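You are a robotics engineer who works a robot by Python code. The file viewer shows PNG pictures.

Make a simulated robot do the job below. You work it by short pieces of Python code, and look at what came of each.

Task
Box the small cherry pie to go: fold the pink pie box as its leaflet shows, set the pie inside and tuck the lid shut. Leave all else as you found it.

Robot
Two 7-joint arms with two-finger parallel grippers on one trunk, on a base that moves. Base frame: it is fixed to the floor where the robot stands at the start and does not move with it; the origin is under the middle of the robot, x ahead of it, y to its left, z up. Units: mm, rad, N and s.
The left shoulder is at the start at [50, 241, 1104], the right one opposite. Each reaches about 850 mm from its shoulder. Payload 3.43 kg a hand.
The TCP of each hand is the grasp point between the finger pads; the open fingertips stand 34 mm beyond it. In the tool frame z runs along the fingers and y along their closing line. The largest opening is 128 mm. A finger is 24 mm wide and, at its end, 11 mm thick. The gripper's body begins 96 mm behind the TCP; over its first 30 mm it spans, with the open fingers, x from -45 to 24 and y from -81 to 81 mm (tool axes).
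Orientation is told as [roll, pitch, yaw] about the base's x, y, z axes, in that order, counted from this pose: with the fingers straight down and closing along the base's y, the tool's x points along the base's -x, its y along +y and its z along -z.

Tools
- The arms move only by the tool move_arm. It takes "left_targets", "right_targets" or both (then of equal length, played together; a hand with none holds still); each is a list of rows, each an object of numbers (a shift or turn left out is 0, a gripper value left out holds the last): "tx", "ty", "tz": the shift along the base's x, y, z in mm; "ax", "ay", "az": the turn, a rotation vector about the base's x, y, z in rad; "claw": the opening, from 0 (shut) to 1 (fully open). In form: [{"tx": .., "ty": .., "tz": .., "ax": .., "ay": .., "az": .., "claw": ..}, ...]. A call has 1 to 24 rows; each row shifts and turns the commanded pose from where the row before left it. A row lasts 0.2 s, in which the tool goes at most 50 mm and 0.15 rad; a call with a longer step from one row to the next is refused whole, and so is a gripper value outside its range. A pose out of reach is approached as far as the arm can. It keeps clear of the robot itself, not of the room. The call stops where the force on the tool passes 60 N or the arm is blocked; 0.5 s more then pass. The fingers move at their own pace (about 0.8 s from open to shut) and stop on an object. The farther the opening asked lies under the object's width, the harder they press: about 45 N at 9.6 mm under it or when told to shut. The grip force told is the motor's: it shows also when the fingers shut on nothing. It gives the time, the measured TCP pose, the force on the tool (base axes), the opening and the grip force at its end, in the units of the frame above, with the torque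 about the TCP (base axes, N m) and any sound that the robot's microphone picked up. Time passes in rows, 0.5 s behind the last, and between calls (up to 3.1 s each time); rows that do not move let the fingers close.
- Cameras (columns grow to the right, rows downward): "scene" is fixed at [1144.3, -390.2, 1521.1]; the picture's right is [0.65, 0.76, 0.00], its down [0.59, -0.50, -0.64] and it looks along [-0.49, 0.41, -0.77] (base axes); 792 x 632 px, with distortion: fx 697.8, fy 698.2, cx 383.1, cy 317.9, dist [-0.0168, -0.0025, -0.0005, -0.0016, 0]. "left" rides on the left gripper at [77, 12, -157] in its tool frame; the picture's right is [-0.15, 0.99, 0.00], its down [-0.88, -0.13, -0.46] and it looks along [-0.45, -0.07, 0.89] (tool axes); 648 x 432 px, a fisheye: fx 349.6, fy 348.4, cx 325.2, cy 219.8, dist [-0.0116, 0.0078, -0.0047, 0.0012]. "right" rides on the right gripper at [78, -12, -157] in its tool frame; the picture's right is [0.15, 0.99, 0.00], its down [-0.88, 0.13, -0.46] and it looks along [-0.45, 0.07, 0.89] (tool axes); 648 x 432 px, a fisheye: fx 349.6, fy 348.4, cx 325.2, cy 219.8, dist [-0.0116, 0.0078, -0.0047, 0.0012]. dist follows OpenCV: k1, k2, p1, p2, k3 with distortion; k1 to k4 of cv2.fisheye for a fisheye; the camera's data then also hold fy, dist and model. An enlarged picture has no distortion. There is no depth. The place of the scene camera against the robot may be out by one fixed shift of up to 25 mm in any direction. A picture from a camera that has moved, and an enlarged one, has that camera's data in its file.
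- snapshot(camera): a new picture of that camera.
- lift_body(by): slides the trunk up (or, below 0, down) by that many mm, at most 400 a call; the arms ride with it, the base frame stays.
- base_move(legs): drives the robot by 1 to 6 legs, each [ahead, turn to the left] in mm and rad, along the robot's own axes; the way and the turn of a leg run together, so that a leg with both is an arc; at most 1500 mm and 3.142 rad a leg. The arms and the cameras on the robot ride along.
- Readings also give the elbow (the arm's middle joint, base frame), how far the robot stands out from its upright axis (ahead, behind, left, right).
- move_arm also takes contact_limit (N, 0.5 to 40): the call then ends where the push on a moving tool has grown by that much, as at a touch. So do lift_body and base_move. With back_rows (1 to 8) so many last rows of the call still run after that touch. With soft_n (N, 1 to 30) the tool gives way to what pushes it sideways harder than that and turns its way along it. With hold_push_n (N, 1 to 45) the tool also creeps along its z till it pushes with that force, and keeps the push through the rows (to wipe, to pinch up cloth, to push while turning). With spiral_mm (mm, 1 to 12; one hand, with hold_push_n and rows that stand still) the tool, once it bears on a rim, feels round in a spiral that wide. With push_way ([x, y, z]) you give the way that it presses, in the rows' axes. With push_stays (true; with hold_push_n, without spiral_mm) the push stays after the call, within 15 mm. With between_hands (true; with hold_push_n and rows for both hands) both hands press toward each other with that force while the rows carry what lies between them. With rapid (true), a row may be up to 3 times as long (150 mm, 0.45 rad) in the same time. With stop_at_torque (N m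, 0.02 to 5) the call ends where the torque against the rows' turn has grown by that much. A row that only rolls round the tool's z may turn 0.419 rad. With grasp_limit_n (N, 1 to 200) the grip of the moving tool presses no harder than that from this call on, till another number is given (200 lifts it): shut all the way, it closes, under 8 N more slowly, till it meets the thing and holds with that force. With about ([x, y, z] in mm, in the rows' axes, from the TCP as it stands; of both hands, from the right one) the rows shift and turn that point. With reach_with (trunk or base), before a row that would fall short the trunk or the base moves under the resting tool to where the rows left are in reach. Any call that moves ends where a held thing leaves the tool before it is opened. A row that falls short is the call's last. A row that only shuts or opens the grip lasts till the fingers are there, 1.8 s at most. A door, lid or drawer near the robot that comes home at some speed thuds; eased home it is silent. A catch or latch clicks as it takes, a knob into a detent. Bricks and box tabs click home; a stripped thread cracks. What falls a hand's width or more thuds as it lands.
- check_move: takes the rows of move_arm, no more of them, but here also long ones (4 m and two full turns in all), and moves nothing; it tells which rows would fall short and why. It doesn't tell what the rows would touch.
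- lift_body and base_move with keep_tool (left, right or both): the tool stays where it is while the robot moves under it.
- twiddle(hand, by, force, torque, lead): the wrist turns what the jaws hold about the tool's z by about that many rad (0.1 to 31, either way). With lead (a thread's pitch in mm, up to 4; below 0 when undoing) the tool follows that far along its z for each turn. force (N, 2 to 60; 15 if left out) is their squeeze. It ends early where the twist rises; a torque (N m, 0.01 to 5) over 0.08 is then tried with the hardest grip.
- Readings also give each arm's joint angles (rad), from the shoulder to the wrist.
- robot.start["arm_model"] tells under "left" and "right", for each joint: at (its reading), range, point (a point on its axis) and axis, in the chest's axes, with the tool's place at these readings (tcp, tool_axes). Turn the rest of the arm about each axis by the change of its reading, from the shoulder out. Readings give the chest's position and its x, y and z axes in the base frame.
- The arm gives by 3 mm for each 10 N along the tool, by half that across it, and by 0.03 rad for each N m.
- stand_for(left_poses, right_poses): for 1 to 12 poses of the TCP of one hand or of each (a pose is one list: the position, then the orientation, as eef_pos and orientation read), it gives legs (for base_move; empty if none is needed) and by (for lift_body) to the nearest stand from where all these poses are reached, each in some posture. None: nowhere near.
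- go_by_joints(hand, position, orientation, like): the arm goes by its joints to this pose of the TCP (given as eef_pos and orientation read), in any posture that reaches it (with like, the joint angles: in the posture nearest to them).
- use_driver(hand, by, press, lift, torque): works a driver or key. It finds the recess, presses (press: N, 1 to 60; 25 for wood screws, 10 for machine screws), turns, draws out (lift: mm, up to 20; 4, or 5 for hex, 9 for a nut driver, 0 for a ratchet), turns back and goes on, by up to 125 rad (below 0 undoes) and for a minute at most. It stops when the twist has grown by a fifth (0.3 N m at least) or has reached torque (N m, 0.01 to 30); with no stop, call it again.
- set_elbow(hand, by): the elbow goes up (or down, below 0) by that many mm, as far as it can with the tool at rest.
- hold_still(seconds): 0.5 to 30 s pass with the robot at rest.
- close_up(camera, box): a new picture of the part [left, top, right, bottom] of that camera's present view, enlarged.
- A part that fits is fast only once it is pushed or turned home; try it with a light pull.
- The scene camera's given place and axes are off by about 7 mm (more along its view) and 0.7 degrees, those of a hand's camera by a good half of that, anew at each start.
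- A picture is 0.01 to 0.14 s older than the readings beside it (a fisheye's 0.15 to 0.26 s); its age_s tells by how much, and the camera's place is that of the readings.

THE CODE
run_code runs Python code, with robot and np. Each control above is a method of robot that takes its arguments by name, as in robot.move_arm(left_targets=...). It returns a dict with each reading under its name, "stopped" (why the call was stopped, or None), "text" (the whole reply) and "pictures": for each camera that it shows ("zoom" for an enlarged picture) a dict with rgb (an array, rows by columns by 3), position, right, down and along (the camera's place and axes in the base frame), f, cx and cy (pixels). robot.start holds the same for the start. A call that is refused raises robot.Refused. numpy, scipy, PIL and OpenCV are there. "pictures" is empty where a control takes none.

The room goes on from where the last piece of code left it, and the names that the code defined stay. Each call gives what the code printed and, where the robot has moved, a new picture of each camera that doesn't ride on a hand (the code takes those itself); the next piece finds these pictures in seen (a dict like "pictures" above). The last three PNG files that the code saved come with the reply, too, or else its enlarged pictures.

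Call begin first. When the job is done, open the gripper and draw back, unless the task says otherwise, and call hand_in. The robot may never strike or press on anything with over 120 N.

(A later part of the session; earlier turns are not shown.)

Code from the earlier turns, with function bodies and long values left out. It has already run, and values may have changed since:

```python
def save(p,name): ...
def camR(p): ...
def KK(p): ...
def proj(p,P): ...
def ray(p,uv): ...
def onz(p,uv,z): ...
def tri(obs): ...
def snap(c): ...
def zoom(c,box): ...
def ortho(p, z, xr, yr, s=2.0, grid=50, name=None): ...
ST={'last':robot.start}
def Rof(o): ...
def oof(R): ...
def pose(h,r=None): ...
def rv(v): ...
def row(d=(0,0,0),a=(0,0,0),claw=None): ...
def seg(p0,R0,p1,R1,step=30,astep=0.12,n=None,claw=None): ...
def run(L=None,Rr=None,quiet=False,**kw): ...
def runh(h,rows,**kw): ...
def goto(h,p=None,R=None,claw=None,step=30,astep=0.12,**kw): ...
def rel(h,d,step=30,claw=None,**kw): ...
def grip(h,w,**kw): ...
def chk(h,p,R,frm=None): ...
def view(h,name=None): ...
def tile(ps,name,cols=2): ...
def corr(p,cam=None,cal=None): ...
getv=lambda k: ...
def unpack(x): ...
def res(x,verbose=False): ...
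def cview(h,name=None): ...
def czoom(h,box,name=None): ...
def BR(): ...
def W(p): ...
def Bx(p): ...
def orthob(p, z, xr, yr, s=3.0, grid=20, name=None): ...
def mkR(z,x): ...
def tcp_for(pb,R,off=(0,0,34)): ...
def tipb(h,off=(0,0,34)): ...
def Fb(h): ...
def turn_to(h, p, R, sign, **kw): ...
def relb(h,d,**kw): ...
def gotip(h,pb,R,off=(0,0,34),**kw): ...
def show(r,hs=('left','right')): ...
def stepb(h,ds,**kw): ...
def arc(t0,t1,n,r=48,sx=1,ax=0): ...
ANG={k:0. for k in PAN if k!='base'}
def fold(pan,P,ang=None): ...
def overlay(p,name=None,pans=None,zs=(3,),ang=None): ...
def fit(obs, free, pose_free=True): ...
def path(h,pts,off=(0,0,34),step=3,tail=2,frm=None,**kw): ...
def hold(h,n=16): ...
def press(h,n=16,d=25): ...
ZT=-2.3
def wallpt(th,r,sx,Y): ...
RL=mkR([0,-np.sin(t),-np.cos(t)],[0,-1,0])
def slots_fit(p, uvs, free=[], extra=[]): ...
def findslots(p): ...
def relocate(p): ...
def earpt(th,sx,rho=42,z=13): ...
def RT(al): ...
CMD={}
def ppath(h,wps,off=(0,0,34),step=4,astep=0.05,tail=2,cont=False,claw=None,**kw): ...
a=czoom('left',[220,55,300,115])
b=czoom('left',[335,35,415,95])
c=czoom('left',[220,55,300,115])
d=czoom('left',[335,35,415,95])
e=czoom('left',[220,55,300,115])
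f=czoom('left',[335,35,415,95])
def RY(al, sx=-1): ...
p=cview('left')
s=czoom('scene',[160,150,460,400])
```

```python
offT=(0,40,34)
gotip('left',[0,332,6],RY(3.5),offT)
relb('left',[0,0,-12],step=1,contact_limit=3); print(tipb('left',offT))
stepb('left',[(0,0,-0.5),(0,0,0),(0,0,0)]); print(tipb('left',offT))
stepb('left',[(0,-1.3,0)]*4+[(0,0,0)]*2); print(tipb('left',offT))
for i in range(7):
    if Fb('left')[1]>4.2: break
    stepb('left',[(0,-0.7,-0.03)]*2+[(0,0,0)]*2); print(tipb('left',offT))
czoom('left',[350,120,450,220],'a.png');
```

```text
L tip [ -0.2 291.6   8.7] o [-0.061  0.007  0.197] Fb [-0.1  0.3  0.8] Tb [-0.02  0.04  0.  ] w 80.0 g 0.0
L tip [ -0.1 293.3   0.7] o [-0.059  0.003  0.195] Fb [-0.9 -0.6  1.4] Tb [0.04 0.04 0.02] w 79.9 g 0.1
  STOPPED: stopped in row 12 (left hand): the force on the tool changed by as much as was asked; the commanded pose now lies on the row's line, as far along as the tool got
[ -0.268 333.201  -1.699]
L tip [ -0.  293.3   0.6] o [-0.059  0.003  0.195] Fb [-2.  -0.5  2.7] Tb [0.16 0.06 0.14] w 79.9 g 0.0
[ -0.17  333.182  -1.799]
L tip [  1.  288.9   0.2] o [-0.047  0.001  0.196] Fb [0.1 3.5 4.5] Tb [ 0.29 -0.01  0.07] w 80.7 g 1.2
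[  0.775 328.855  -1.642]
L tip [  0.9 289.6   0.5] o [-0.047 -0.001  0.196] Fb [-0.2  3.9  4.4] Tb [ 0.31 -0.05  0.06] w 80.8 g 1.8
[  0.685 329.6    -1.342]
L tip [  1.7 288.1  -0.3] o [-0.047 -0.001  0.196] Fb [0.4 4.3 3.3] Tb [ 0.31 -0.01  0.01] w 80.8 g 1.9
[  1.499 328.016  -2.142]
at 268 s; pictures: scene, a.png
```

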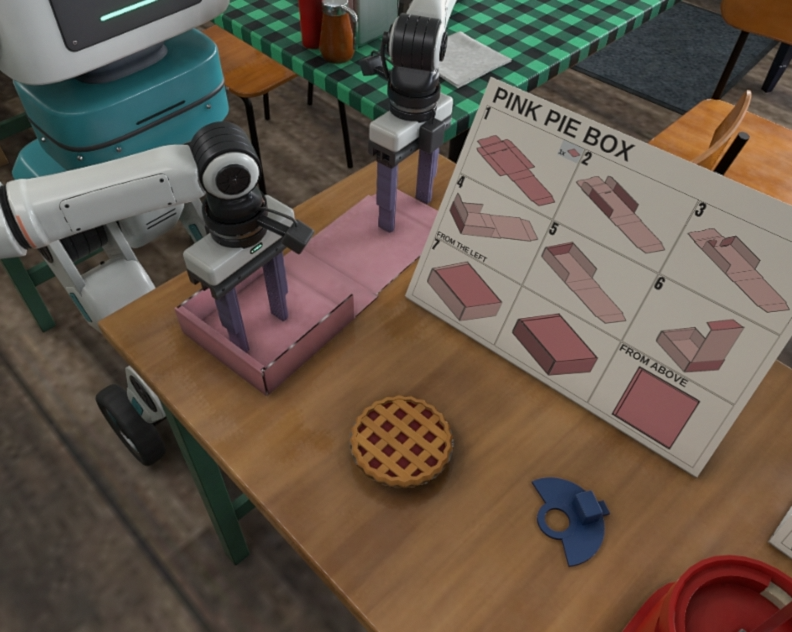

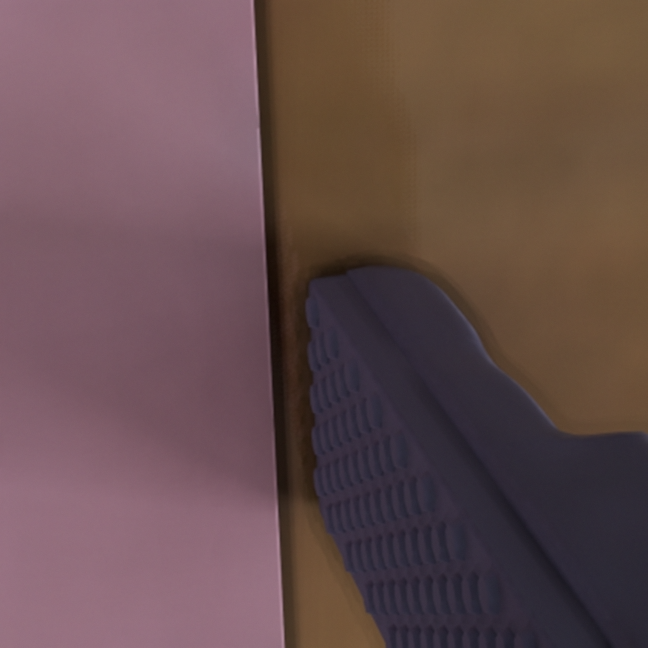

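```python
stepb('left',[(0,-0.8,0.25)]*3+[(0,0,0)]*2); print(tipb('left',offT))
ims=[]
for i in range(3):
    stepb('left',[(0,-0.8,0)]*2+[(0,0,0)]*2); print(tipb('left',offT)); ims.append(czoom('left',[350,120,450,220])['rgb'][200:550,150:550])
    if Fb('left')[1]-max(0,Fb('left')[2])>4: break
tile(ims,'a.png',3)
```

```text
L tip [  0.1 284.1   0.8] o [-0.055  0.     0.195] Fb [1.1 2.9 1.7] Tb [ 0.17 -0.03  0.  ] w 80.7 g 1.4
[ -0.024 324.051  -1.447]
L tip [  1.3 285.3  -0.2] o [-0.047  0.003  0.194] Fb [0.1 5.2 2.8] Tb [0.32 0.01 0.04] w 80.8 g 3.3
[  1.194 325.21   -2.042]
L tip [  1.3 285.   -0.3] o [-0.045  0.003  0.193] Fb [-0.1  8.1  1.7] Tb [ 0.4   0.01 -0.01] w 81.3 g 4.2
[  1.274 324.968  -2.065]
at 270 s; pictures: scene, a.png
```

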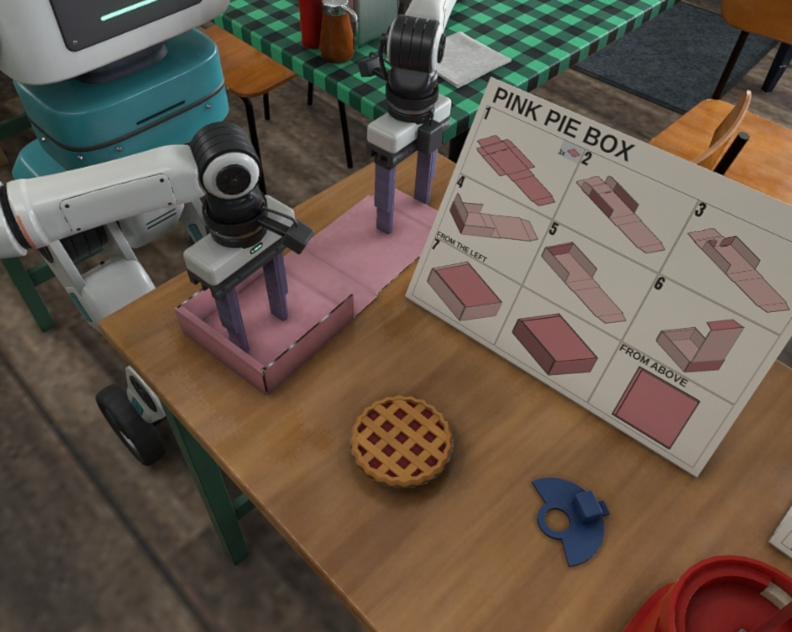

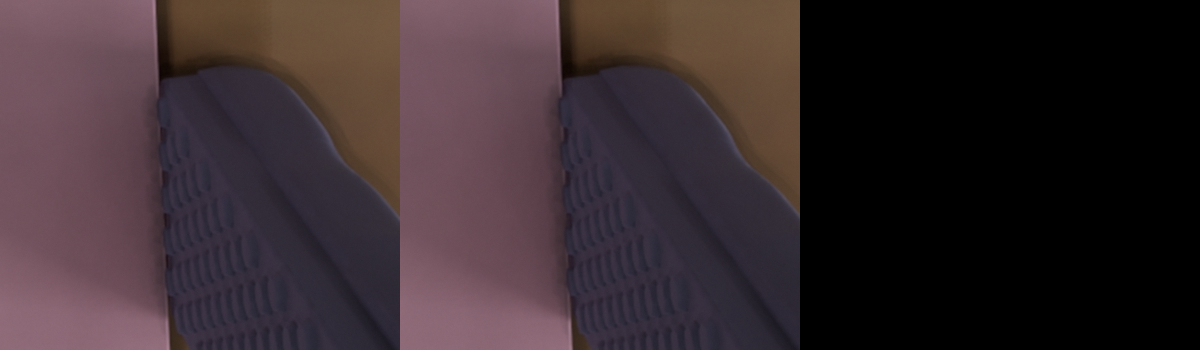

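```python
stepb('left',[(0,0.1,0.8)]*2+arc(0,12,5,r=40,ax=1)+arc(12,30,5,r=40,ax=1)); print(tipb('left',offT))
if Fb('left')[1]>1.5:
    stepb('left',arc(30,60,7,r=40,ax=1)); print(tipb('left',offT))
cview('left','a.png'); czoom('scene',[300,130,470,300],'b.png');
```

```text
L tip [  1.2 280.2  20.7] o [-0.04   0.005  0.194] Fb [ 1.8 11.6  1.4] Tb [ 0.51  0.   -0.06] w 81.6 g 6.1
[  1.117 320.165  19.128]
L tip [  2.5 267.9  35.6] o [-0.031  0.002  0.195] Fb [-0.3 15.5  2. ] Tb [ 0.68 -0.04 -0.04] w 82.0 g 8.4
[  2.301 307.84   34.377]
at 275 s; pictures: scene, a.png, b.png
```

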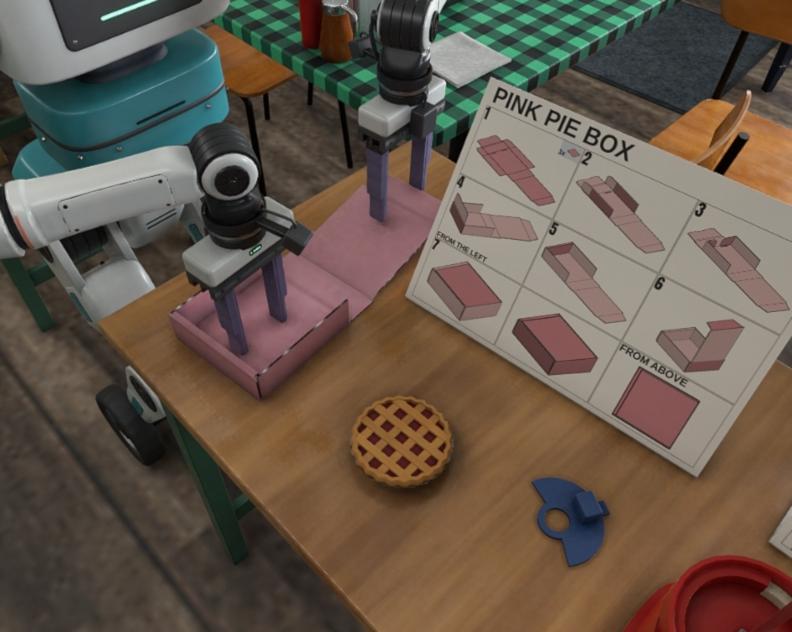

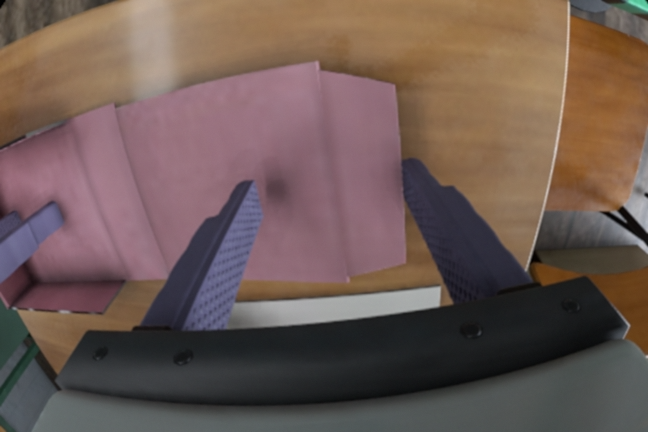

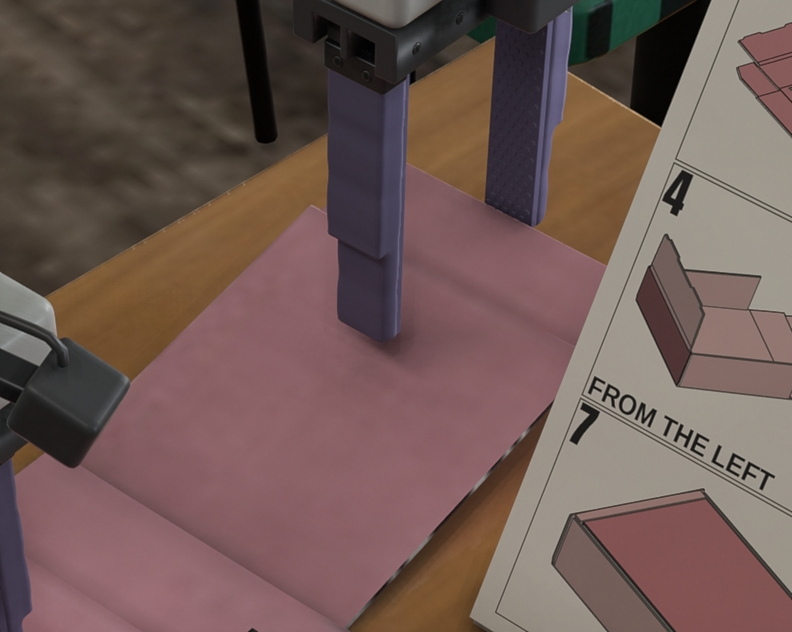

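```python
p=cview('left'); s=czoom('scene',[160,150,460,410],'a.png'); show(ST['last'])
```

```text
L tip [  2.5 267.9  35.6] o [-0.031  0.002  0.195] Fb [-0.3 15.5  2. ] Tb [ 0.68 -0.04 -0.04] w 82.0 g 8.4
R tip [  1.  -17.7   0.6] o [ 0.002  0.006 -2.951] Fb [-1.3 -9.  16.8] Tb [0.1  0.09 0.08] w 58.9 g 0.2
at 275 s; pictures: a.png
```

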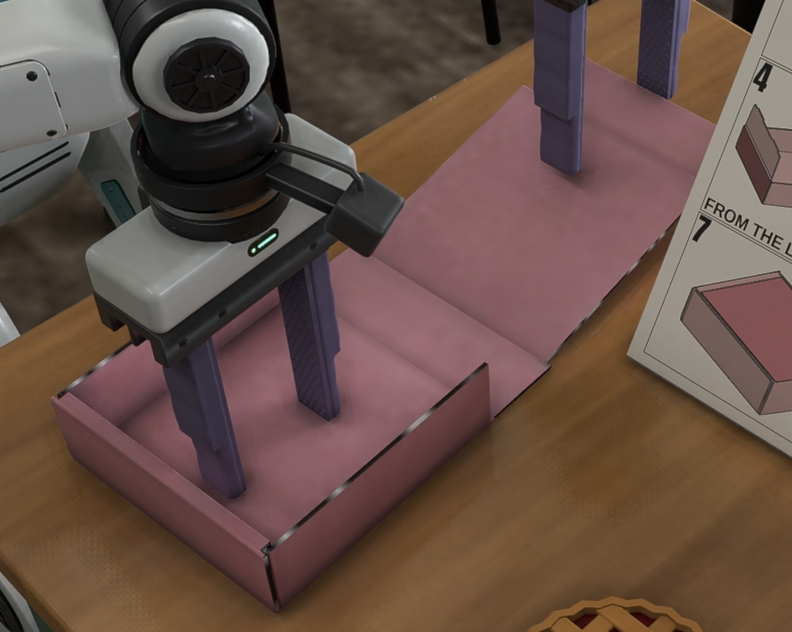

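```python
ANG.update(b=2,l=10,t=-5)
fit([(s,'f',(79.5,-82.5,0),(276,613)),(s,'sf',(126.5,79,3),(484,363)),(s,'f',(-79.5,-132.8,0),(52,399)),(s,'b',(78,131,3),(549,366)),(s,'l',(-73.5,286,3),(524,86)),(s,'t',(-57,326,3),(588,57)),
(p,'l',(-73.5,286,3),(318,62)),(p,'l',(73.5,286,3),(348,281)),(p,'t',(-57,326,3),(395,86)),(p,'t',(57,326,3),(405,263)),(p,'b',(-78,131,3),(115,105))],['b','l','t'])
print('edge',fold('t',[(0,326,1.5),(0,286,1.5)]),'pad',tipb('left',offT),'inner',tipb('left',(0,-40,34)))
overlay(p,'a.png');
```

```text
o [ 605.454 -143.153  802.5  ] th 11.07 {'b': np.float64(0.9), 'l': np.float64(9.2), 't': np.float64(3.0)} res mm [-1.2  1.7 -0.4  1.4 -1.9 -1.   0.3  1.1  0.4  0.7 -2.2 -0.1  0.1  0.2  4.   0.7 -0.1 -2.6  3.4  0.2  0.2  0.7]
edge [[  0.    322.536  38.599]
 [  0.    283.579  29.523]] pad [  0.463 318.97   34.377] inner [  0.618 239.008  36.856]
at 275 s; pictures: a.png
```

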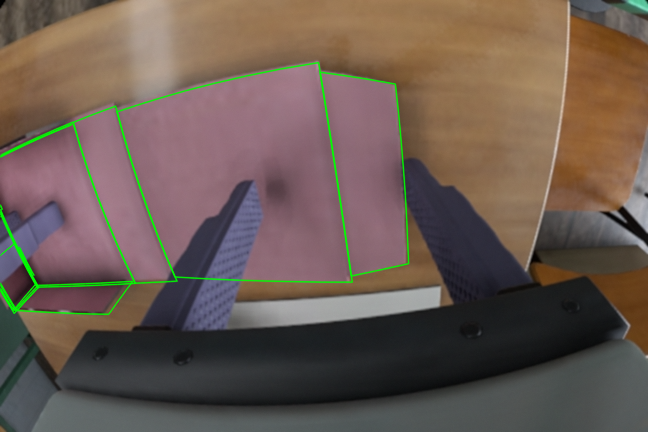

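```python
CMD['left']=(tcp_for([0.5,311.5,34.4],RY(3.5),offT),RY(3.5))
ppath('left',[([0.5,313,34.4],RY(-8)),([0.5,312,34.4],RY(-12.5)),([0.5,309,34.4],RY(-15.2))],offT,cont=True,step=2,astep=0.03,tail=0); print(tipb('left',offT))
a=cview('left')
if Fb('left')[1]>1.5:
    ppath('left',[([0.5,305,34.4],RY(-17.7)),([0.5,300,34.4],RY(-19.6)),([0.5,291,38.9],RY(-23))],offT,cont=True,step=2,astep=0.03,tail=0); print(tipb('left',offT))
b=cview('left'); tile([a,b],'a.png'); czoom('scene',[300,130,470,300],'b.png');
```

```text
L tip [  0.2 269.2  22.9] o [0.259 0.001 0.19 ] Fb [ 0.6  0.1 -0.3] Tb [ 0.01 -0.01  0.  ] w 80.1 g 0.1
[  0.365 307.823  33.179]
at 278 s; pictures: scene, a.png, b.png
```

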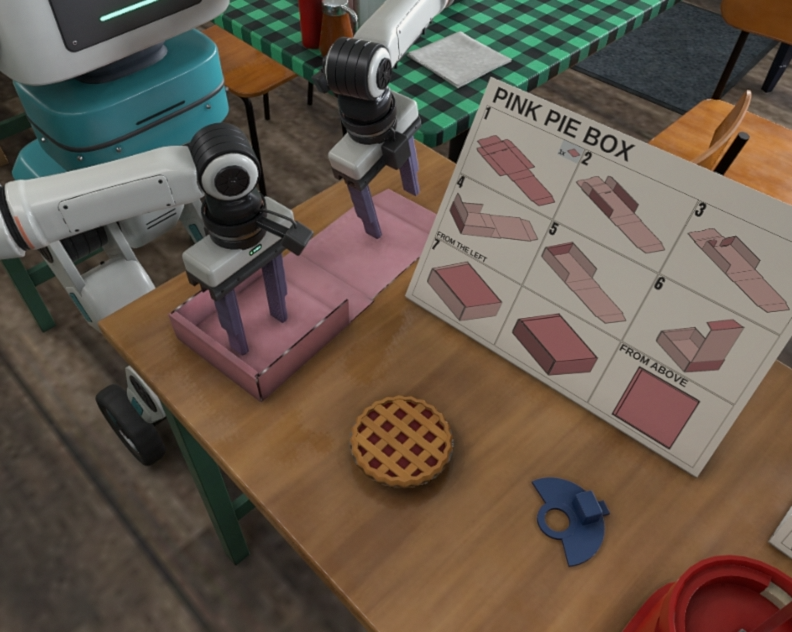

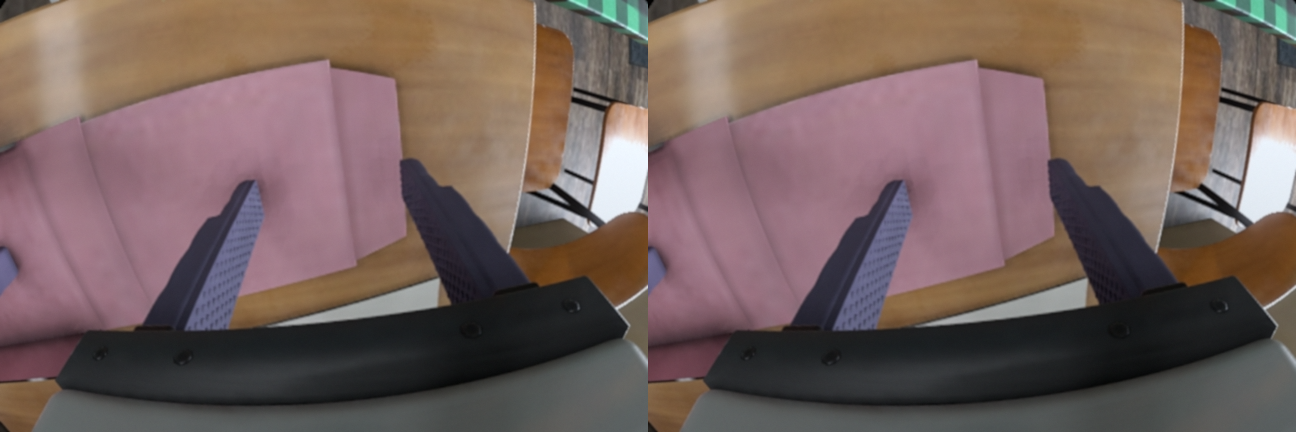

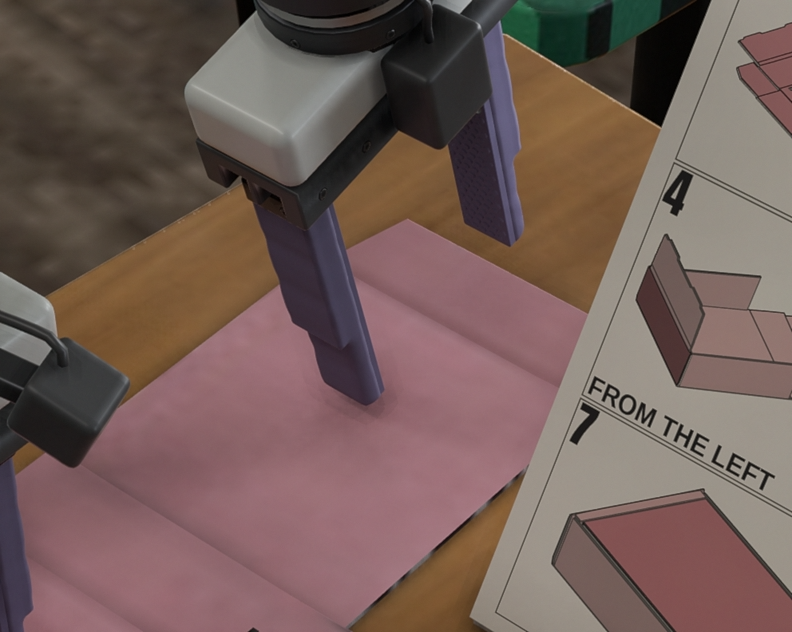

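```python
ANG.update(b=0,l=0,t=0)
relb('left',[0,15,25],step=10)
gotip('left',[0,335,40],RY(4),(0,30,34),claw=60/128)
relb('right',[0,0,80],step=10)
t=np.radians(40); RP=mkR([0,np.sin(t),-np.cos(t)],[0,-1,0])
R0_=mkR([0,0,-1],[0,-1,0])
gotip('right',[0,20,85],R0_,claw=80/128)
print(chk('right',tcp_for([0,180,20],RP),RP))
gotip('right',[0,150,70],RP)
gotip('right',[0,182,20],RP)
press('right',22)
p=cview('left'); overlay(p,'a.png');
```

```text
L tip [ -0.6 284.2  47.2] o [ 0.261 -0.003  0.19 ] Fb [ 0.1 -0.2  0.2] Tb [-0.05  0.03  0.01] w 80.1 g 0.0
L tip [ -0.7 305.7  42.8] o [-0.071  0.001  0.194] Fb [-0.4  0.1  0.4] Tb [ 0.    0.02 -0.01] w 59.9 g 0.0
R tip [-2.9 -3.8 73.1] o [ 0.002  0.005 -2.953] Fb [ 0.1 -0.1 -0.2] Tb [ 0.02 -0.   -0.01] w 59.6 g 0.0
R tip [ 1.2 18.3 83.7] o [-0.003  0.     1.763] Fb [0.6 0.4 0.4] Tb [ 0.    0.02 -0.04] w 79.6 g 0.1
every row is in reach
R tip [ -0.2 150.8  71.7] o [-0.005 -0.701  1.77 ] Fb [-0.7  0.   0.6] Tb [-0.04  0.01  0.  ] w 79.6 g 0.0
R tip [ -1.  182.4  19. ] o [ 0.007 -0.695  1.764] Fb [-1.2  0.2  0.8] Tb [ 0.    0.02 -0.02] w 79.6 g 0.1
R tip [  0.  180.7   9.1] o [ 0.004 -0.695  1.762] Fb [-1.1  0.3  1.6] Tb [-0.03 -0.04 -0.02] w 79.6 g 0.1
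  STOPPED: stopped in row 9 (right hand): the force on the tool changed by as much as was asked; the commanded pose now lies on the row's line, as far along as the tool got
R tip [  0.1 182.4   7.2] o [ 0.001 -0.711  1.766] Fb [-3.4 -5.6 22.8] Tb [0.14 0.18 0.03] w 79.4 g 0.0
at 291 s; pictures: scene, a.png
```

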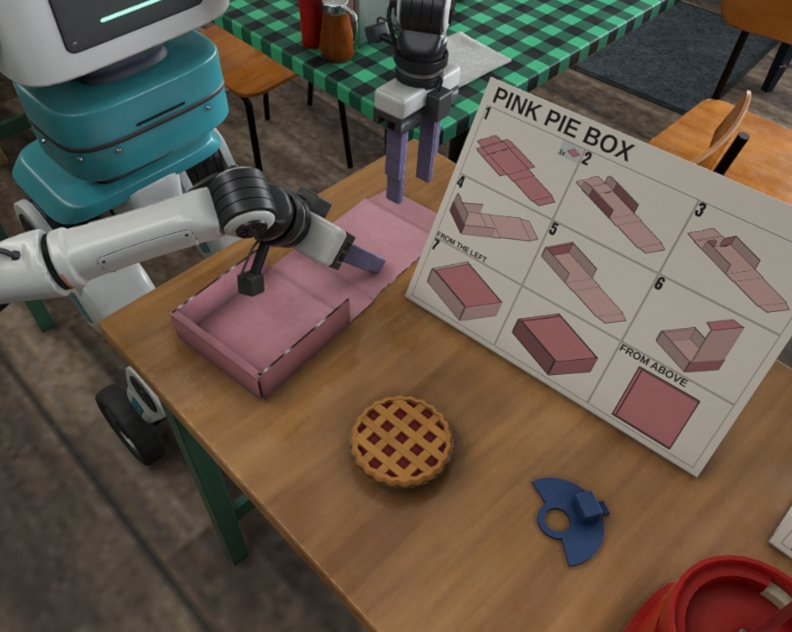

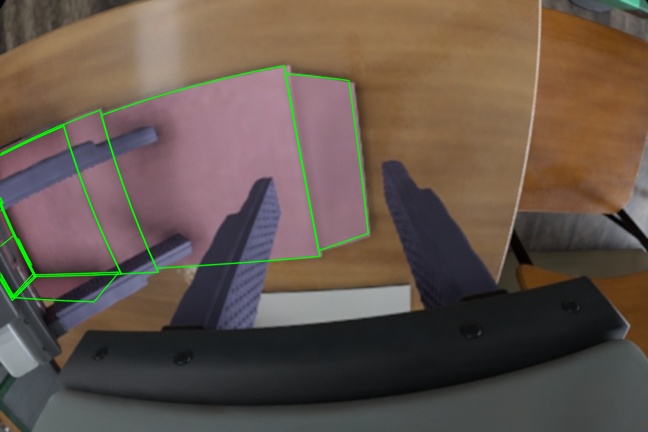

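```python
offT=(0,30,34)
gotip('left',[0,334,6],RY(4),offT)
relb('left',[0,0,-12],step=1,contact_limit=3); print(tipb('left',offT))
stepb('left',[(0,-1.3,0)]*5+[(0,0,0)]*2); print(tipb('left',offT))
for i in range(7):
    F=Fb('left')
    if F[1]-max(0,F[2])>4: break
    stepb('left',[(0,-0.8,-0.1 if F[2]<1.2 else 0.05)]*2+[(0,0,0)]*2); print(tipb('left',offT))
czoom('left',[335,120,435,220],'a.png');
```

```text
L tip [  2.5 303.1   7.4] o [-0.064  0.001  0.195] Fb [-0.3 -1.5  0. ] Tb [0. 0. 0.] w 59.9 g 0.1
L tip [  0.2 303.6  -0.6] o [-0.064  0.001  0.195] Fb [ 0.3 -0.1  0.4] Tb [ 0.06 -0.    0.06] w 59.9 g 0.1
  STOPPED: stopped in row 11 (left hand): the force on the tool changed by as much as was asked; the commanded pose now lies on the row's line, as far along as the tool got
[  0.154 333.556  -2.549]
L tip [ -1.9 296.7  -0.2] o [-0.067 -0.001  0.194] Fb [0.2 0.4 0.2] Tb [ 0.   -0.03  0.  ] w 59.9 g 0.1
[ -1.894 326.634  -2.232]
L tip [ -2.1 296.   -0.1] o [-0.062  0.001  0.196] Fb [-1.3  1.4  0.2] Tb [0.1  0.06 0.05] w 60.3 g 0.9
[ -2.194 325.929  -1.993]
L tip [ -2.  295.8  -0.3] o [-0.059  0.003  0.2  ] Fb [-1.7  4.7  2.9] Tb [0.23 0.04 0.03] w 60.4 g 2.2
[ -2.239 325.703  -2.11 ]
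L tip [ -1.  295.2   0.6] o [-0.056  0.003  0.198] Fb [-0.6  6.   0.4] Tb [ 0.24  0.03 -0.02] w 60.4 g 2.9
[ -1.2   325.108  -1.126]
at 299 s; pictures: scene, a.png
```

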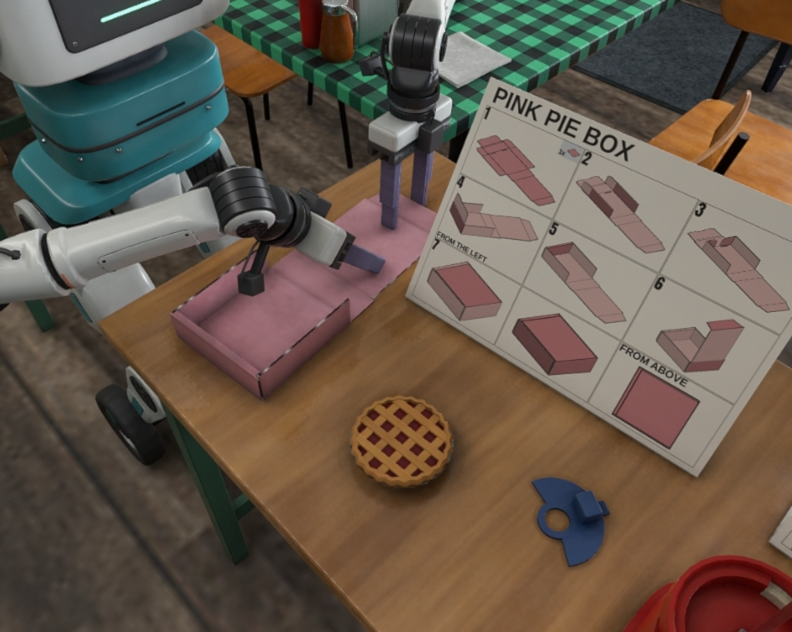

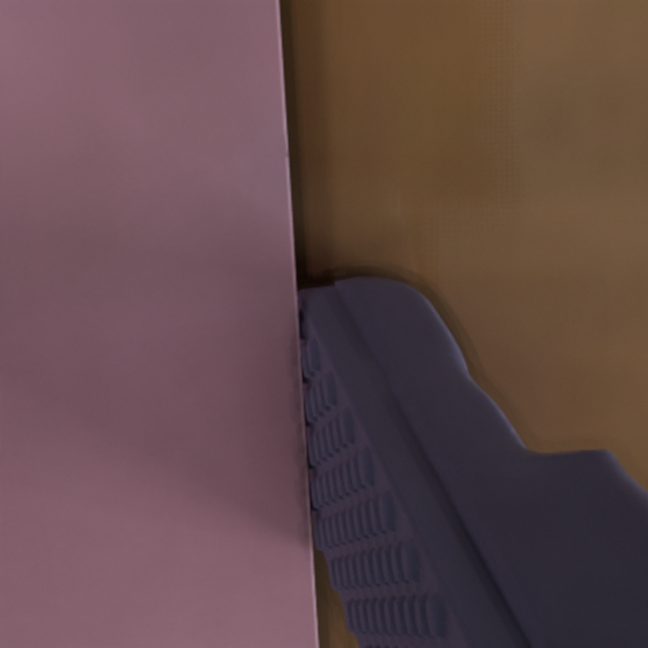

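```python
ds=[(0,-0.1,0.6)]*2+arc(0,12,5,r=40,ax=1)+arc(12,30,5,r=40,ax=1)
stepb('left',ds); print(tipb('left',offT))
if Fb('left')[1]>1.5:
    stepb('left',arc(30,70,9,r=40,ax=1)); print(tipb('left',offT))
cview('left','a.png'); czoom('scene',[300,130,470,300],'b.png');
```

```text
L tip [ -2.3 289.8  19.2] o [-0.06   0.007  0.196] Fb [-3.   5.  -1.2] Tb [0.09 0.08 0.05] w 60.6 g 1.5
[ -2.402 319.783  17.363]
L tip [ -0.4 267.2  38.4] o [-0.064  0.001  0.195] Fb [-0.5  2.7 -0.8] Tb [ 0.07 -0.02 -0.02] w 60.4 g 1.0
[ -0.455 297.095  36.451]
at 304 s; pictures: scene, a.png, b.png
```

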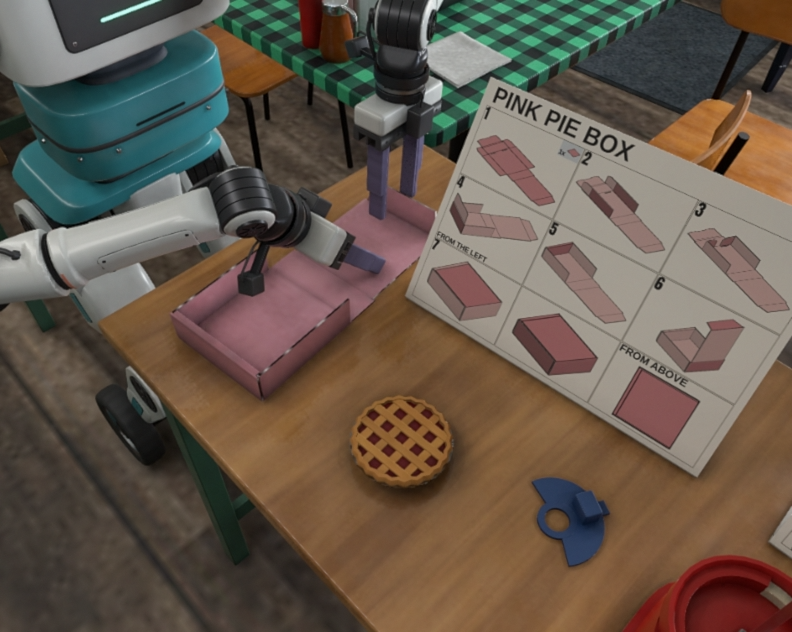

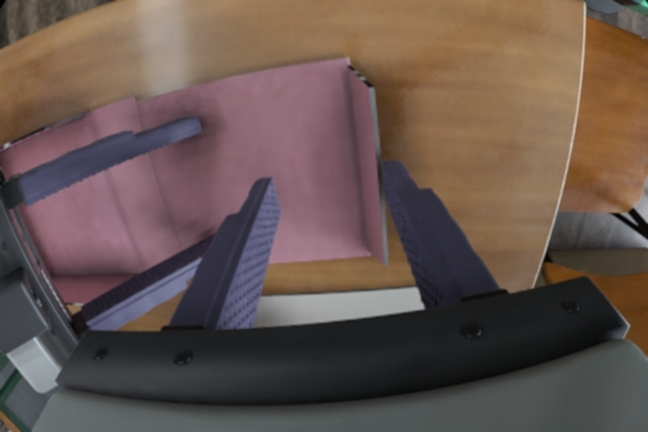

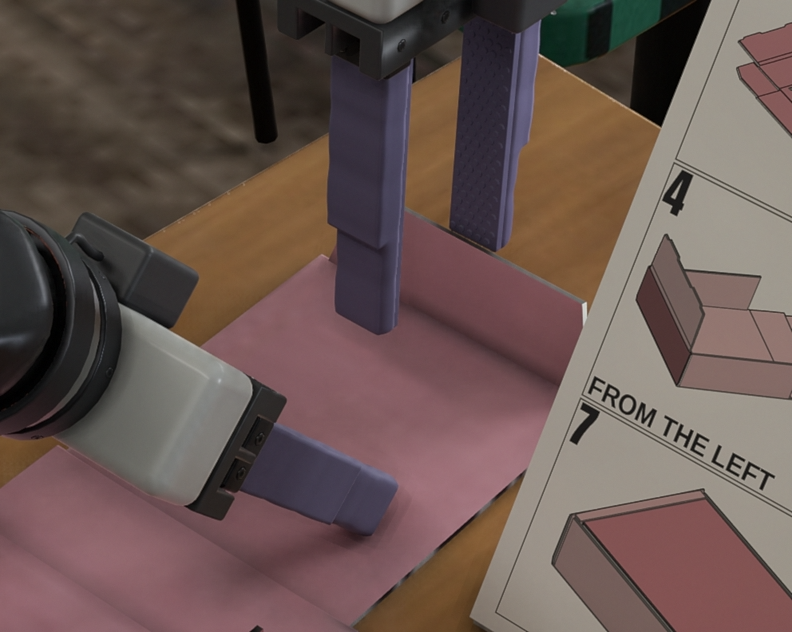

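```python
stepb('left',[(0,-1.4,-1.1)]*7+[(0,0,0)]); print(tipb('left',offT))
stepb('left',[(0,3,0)]*8+[(0,0,0)]*2)
def tuckpt(th,r=31):
    t=np.radians(th); return [0,286.5+r*np.cos(t)+1.5*np.sin(t),1.5+r*np.sin(t)-1.5*np.cos(t)+ZT]
gotip('left',[0,311,29],RY(10),offT)
path('left',[tuckpt(x) for x in (80,90,100,110,120,130,136)],offT); print(tipb('left',offT))
a=czoom('left',[230,30,470,290])
path('left',[tuckpt(x) for x in (120,100,80)]+[[0,312,32]],offT,step=5)
b=czoom('left',[230,30,470,290])
ANG['t']=126;i1=overlay(a,pans=['l','t']);ANG['t']=85;i2=overlay(b,pans=['l','t']); tile([i1,i2],'a.png')
```

```text
L tip [ -0.1 256.8  32.7] o [-0.059  0.     0.196] Fb [-1.3  2.2  1.5] Tb [0.2  0.03 0.  ] w 60.4 g 1.3
[ -0.167 286.724  30.89 ]
L tip [ -1.3 280.2  30.8] o [-0.066  0.001  0.196] Fb [0.8 0.5 1.1] Tb [ 0.04  0.01 -0.02] w 60.0 g 0.7
L tip [  1.6 281.   35.1] o [-0.176 -0.005  0.194] Fb [-0.4 -0.6 -0.1] Tb [ 0.04 -0.01  0.  ] w 60.0 g 0.1
L tip [ -1.3 236.8  26.9] o [-0.172 -0.002  0.193] Fb [-0.   3.1  3.4] Tb [ 0.15 -0.02 -0.01] w 60.7 g 2.0
[ -1.33  266.373  21.767]
L tip [ -0.7 279.8  36.5] o [-0.179 -0.001  0.192] Fb [-0.   0.3  0.4] Tb [0.01 0.02 0.02] w 60.5 g 0.1
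at 315 s; pictures: scene, a.png
```

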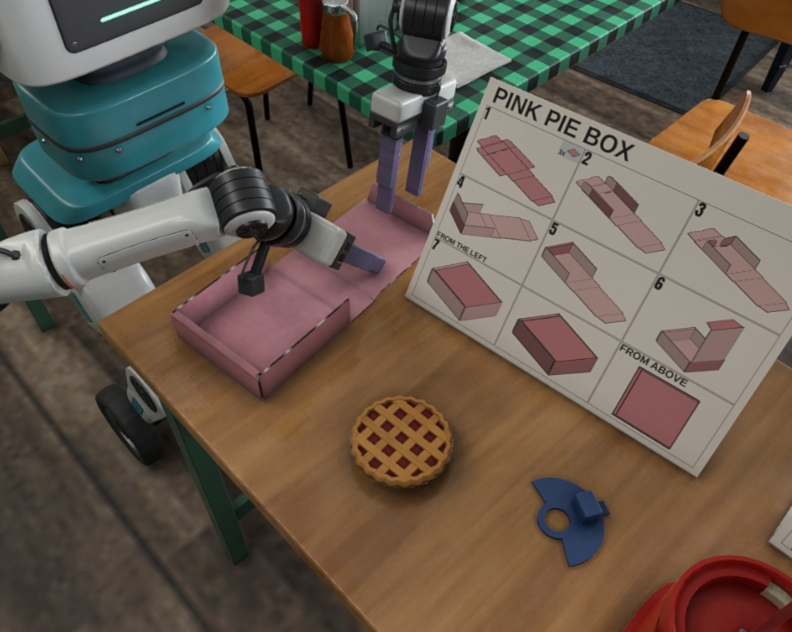

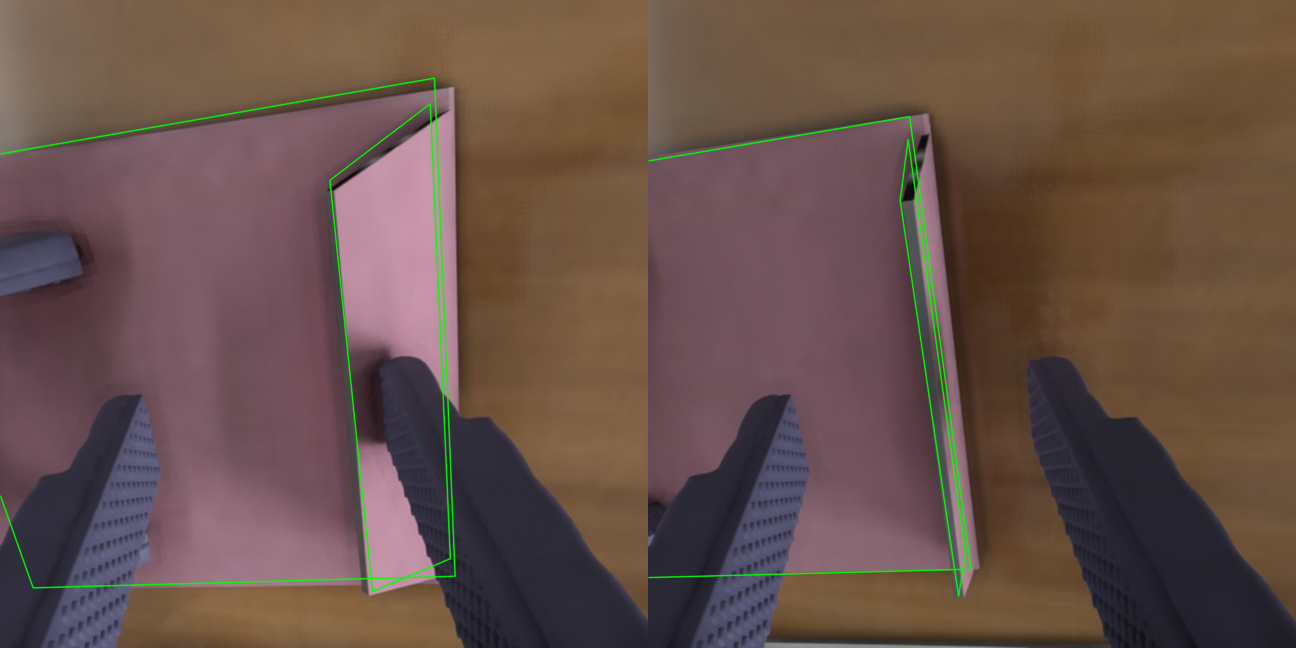

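```python
ANG['t']=87
relb('left',[0,10,45],step=10)
relb('right',[0,-15,70],step=10)
gotip('right',[0,0,95],R0_,claw=36/128)
gotip('right',[0,-79,85],RT(0))
def RLt(t): 
    t=np.radians(t); return mkR([0,-np.sin(t),-np.cos(t)],[0,-1,0])
print(chk('left',tcp_for([-20,330,70],RLt(55)),RLt(55)))
gotip('left',[-25,325,80],RLt(0),claw=0)
gotip('left',[-20,325,60],RLt(55))
print(ST['last']['left_elbow'],ST['last']['left_joint angles'])
d=cview('right'); p=cview('left'); tile([overlay(d),overlay(p)],'a.png')
```

```text
L tip [  1.  292.1  80.8] o [-0.179 -0.001  0.194] Fb [0.4 0.6 0. ] Tb [-0.   -0.02  0.02] w 60.5 g 0.0
R tip [  0.7 165.4  66.6] o [ 0.    -0.699  1.766] Fb [-0.2 -0.2  0.9] Tb [-0.01 -0.02 -0.03] w 79.8 g 0.1
R tip [-2.7  2.4 94.5] o [ 0.005 -0.003  1.76 ] Fb [0.1 0.2 0.5] Tb [-0.01  0.04  0.  ] w 36.2 g 0.1
R tip [  2.7 -80.5  82.6] o [-0.003 -0.001 -2.951] Fb [ 0.5 -0.4 -0.2] Tb [-0.01 -0.01 -0.01] w 36.2 g 0.1
every row is in reach
L tip [-25.1 326.   79. ] o [0.002 0.    1.764] Fb [ 0.6  0.6 -0.5] Tb [ 0.    0.   -0.03] w 0.0 g 25.6
L tip [-19.2 323.1  61.6] o [0.003 0.959 1.766] Fb [ 0.1  0.9 -0.4] Tb [-0.01  0.01 -0.01] w 0.0 g 25.7
[196.5, 459.6, 1079.1] [1.182, 1.414, -1.405, 1.813, -0.709, 1.047, -1.44]
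at 329 s; pictures: scene, a.png
```

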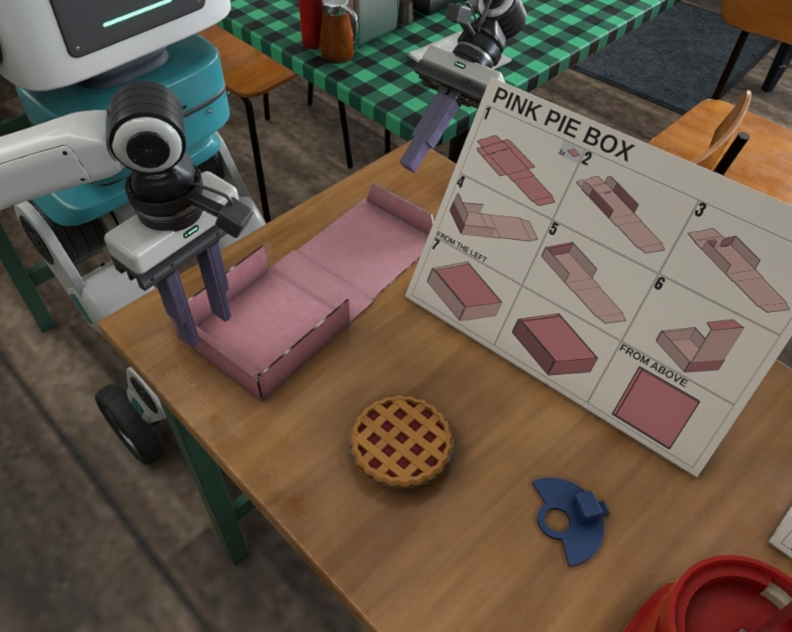

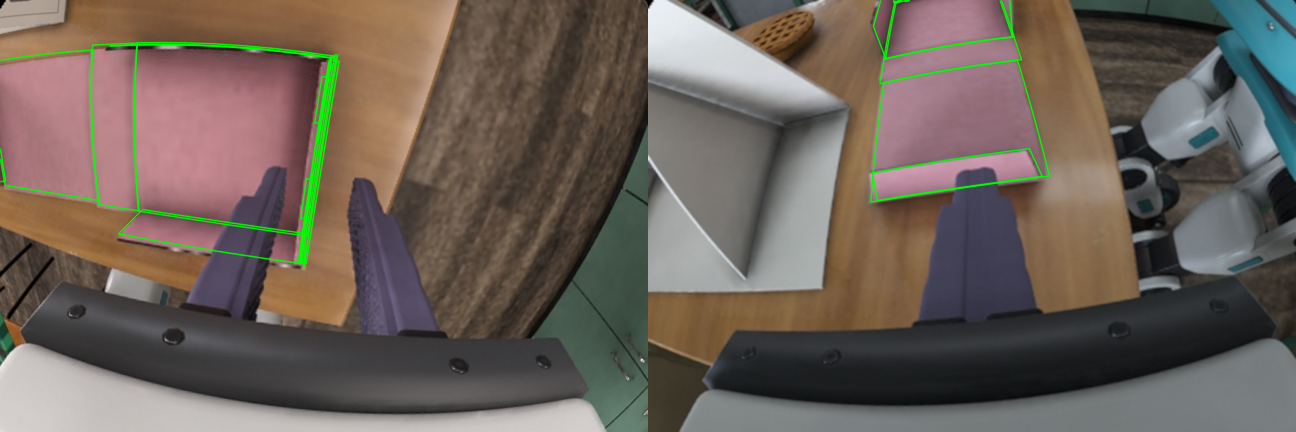

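```python
gotip('left',[-15,312,14],RLt(55),step=8)
gotip('right',[0,-79,18],RT(0),step=8)
r=run(None,[row(claw=0)]+[row()]*5,grasp_limit_n=25)
tp=tipb('right'); print(tp)
def rotpt(al,piv=np.array([0,-84,-2.3]),lift=0): return piv+rv([np.radians(al),0,0])@(tp-piv)+[0,0,lift]
ppath('right',[(rotpt(2,lift=2),RT(2)),(rotpt(7,lift=3),RT(7)),(rotpt(13,lift=3),RT(13))],step=3,astep=0.025)
cview('left','a.png'); czoom('scene',[160,120,460,410],'b.png');
```

```text
L tip [-15.7 313.4  12.2] o [0.003 0.957 1.765] Fb [ 0.  -0.5 -0.9] Tb [-0.   -0.01  0.  ] w 0.0 g 25.3
R tip [ -0.6 -79.8  18.9] o [ 0.     0.009 -2.947] Fb [-0.  -0.1  0.3] Tb [ 0.    0.   -0.02] w 36.2 g 0.1
R tip [  0.2 -77.6  20.2] o [-0.002  0.009 -2.947] Fb [-0.3 -0.1 -0.3] Tb [ 0.02  0.01 -0.02] w 8.6 g 28.1
[  0.242 -77.611  20.201]
R tip [ -1.  -84.9  24.4] o [-0.221  0.    -2.945] Fb [ 1.1 -0.2 -0.7] Tb [-0.06  0.01 -0.01] w 8.6 g 28.7
at 339 s; pictures: scene, a.png, b.png
```

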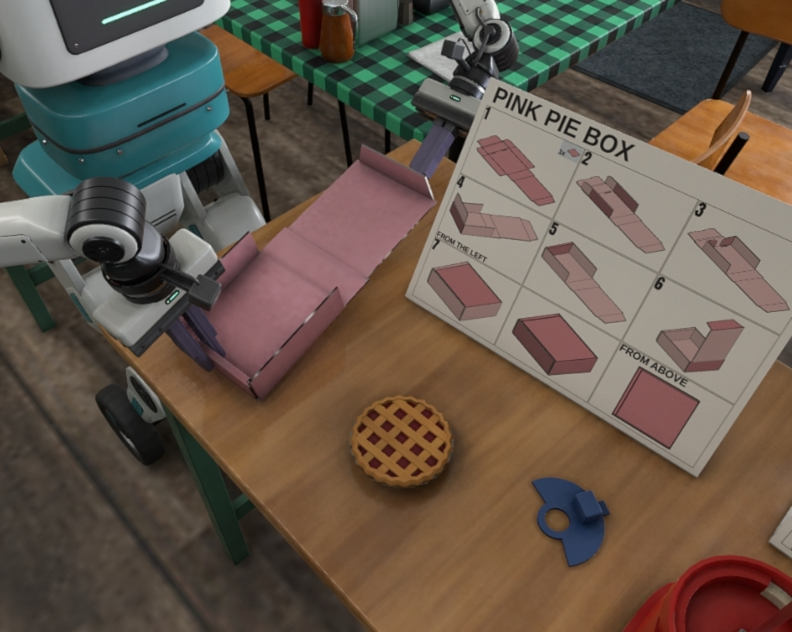

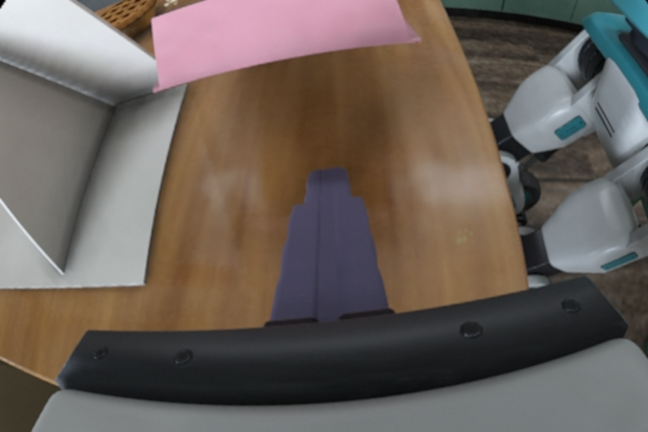

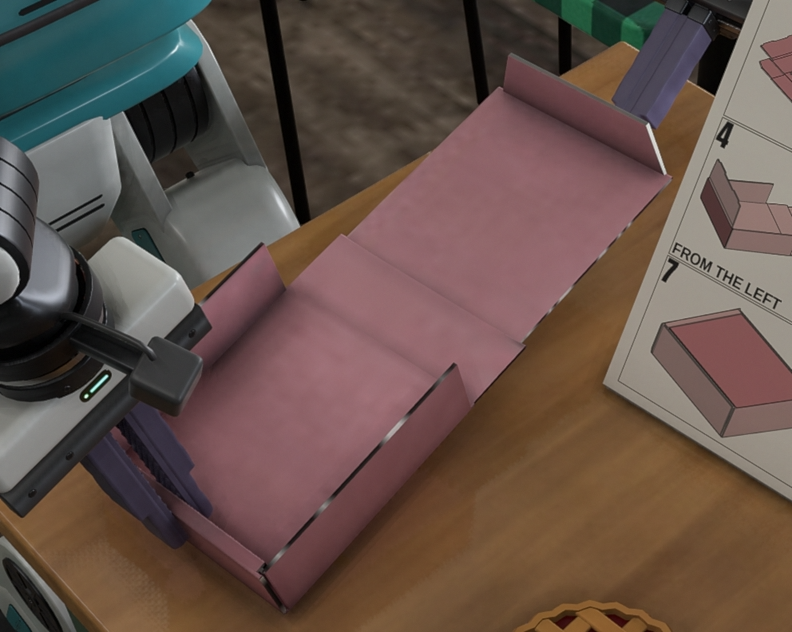

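```python
path('left',[[-10,255,14]],step=5)
path('left',[[-10,240,32]],step=5)
ppath('right',[(rotpt(7,lift=3),RT(7)),(rotpt(2,lift=2),RT(2)),(rotpt(0,lift=-1),RT(0))],cont=True,step=3,astep=0.025)
path('left',[[-10,225,55],[-10,205,72]],step=5)
cview('left','a.png'); czoom('scene',[160,100,460,410],'b.png');
```

```text
L tip [ -9.7 256.2  14.1] o [-0.009  0.96   1.754] Fb [-0.4 -0.1 -0.1] Tb [-0.02  0.02 -0.02] w 0.0 g 25.7
L tip [-10.1 241.4  32. ] o [-0.011  0.96   1.753] Fb [-0.2 -0.3  0.8] Tb [0.   0.01 0.02] w 0.0 g 25.4
R tip [  0.5 -78.8  21. ] o [ 0.002  0.    -2.945] Fb [-0.7  0.1  1.6] Tb [ 0.06 -0.2  -0.03] w 8.6 g 28.5
L tip [-10.3 203.3  71.9] o [-0.009  0.962  1.757] Fb [ 0.2  0.8 -1. ] Tb [ 0.04  0.04 -0.04] w 0.0 g 25.5
at 349 s; pictures: scene, a.png, b.png
```

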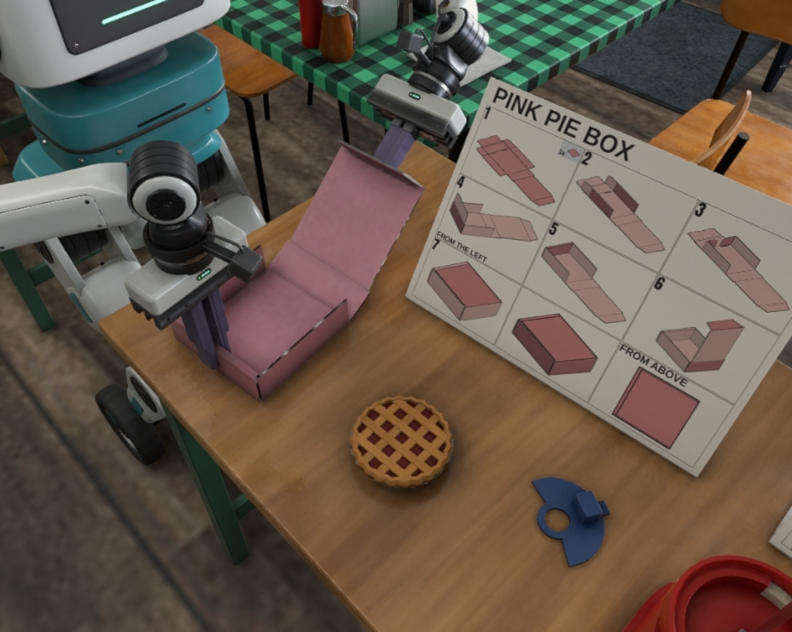

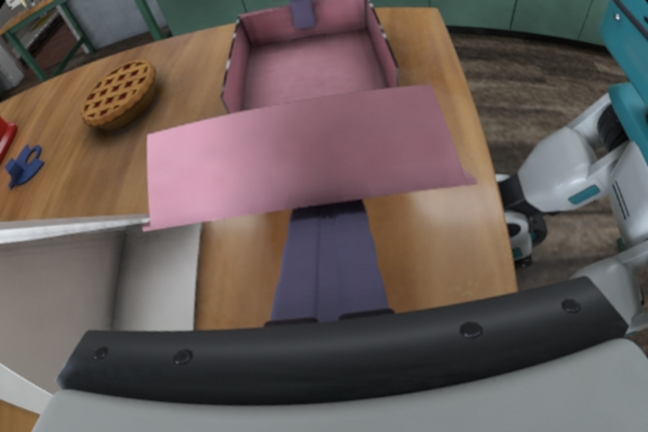

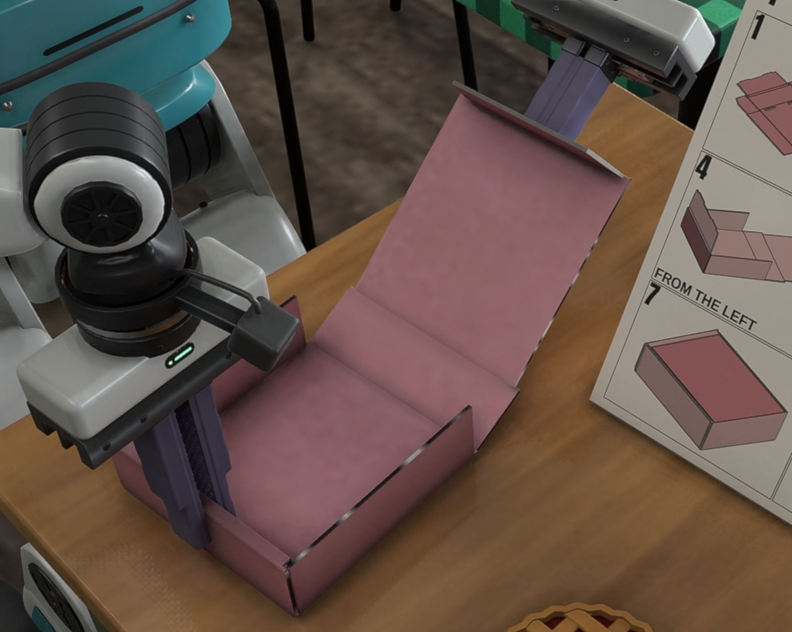

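```python
path('left',[[-5,160,68],[0,130,52]],step=4)
path('left',[[0,110,34],[0,100,28]],step=3)
a=czoom('scene',[160,100,460,410])
path('left',[[0,90,27]],step=1.5)
b=czoom('scene',[160,100,460,410]); tile([a,b],'a.png'); show(ST['last'],['right']); czoom('scene',[300,260,400,340],'b.png');
```

```text
L tip [  0.9 130.   50.4] o [-0.007  0.962  1.757] Fb [ 0.5  1.4 -0.9] Tb [0.06 0.04 0.  ] w 0.0 g 25.7
L tip [ -0.5 100.2  35.3] o [-0.017  0.974  1.751] Fb [-0.1  5.4  7.3] Tb [-0.25 -0.   -0.01] w 0.0 g 25.1
L tip [-0.4 89.2 22.5] o [-0.013  0.962  1.757] Fb [-0.1  1.9  1.5] Tb [-0.09 -0.   -0.01] w 0.0 g 25.0
R tip [ -0.8 -79.4  19.6] o [ 0.007  0.003 -2.945] Fb [ 0.3 -3.2  1.7] Tb [-0.12 -0.32  0.01] w 8.6 g 28.4
at 359 s; pictures: scene, a.png, b.png
```

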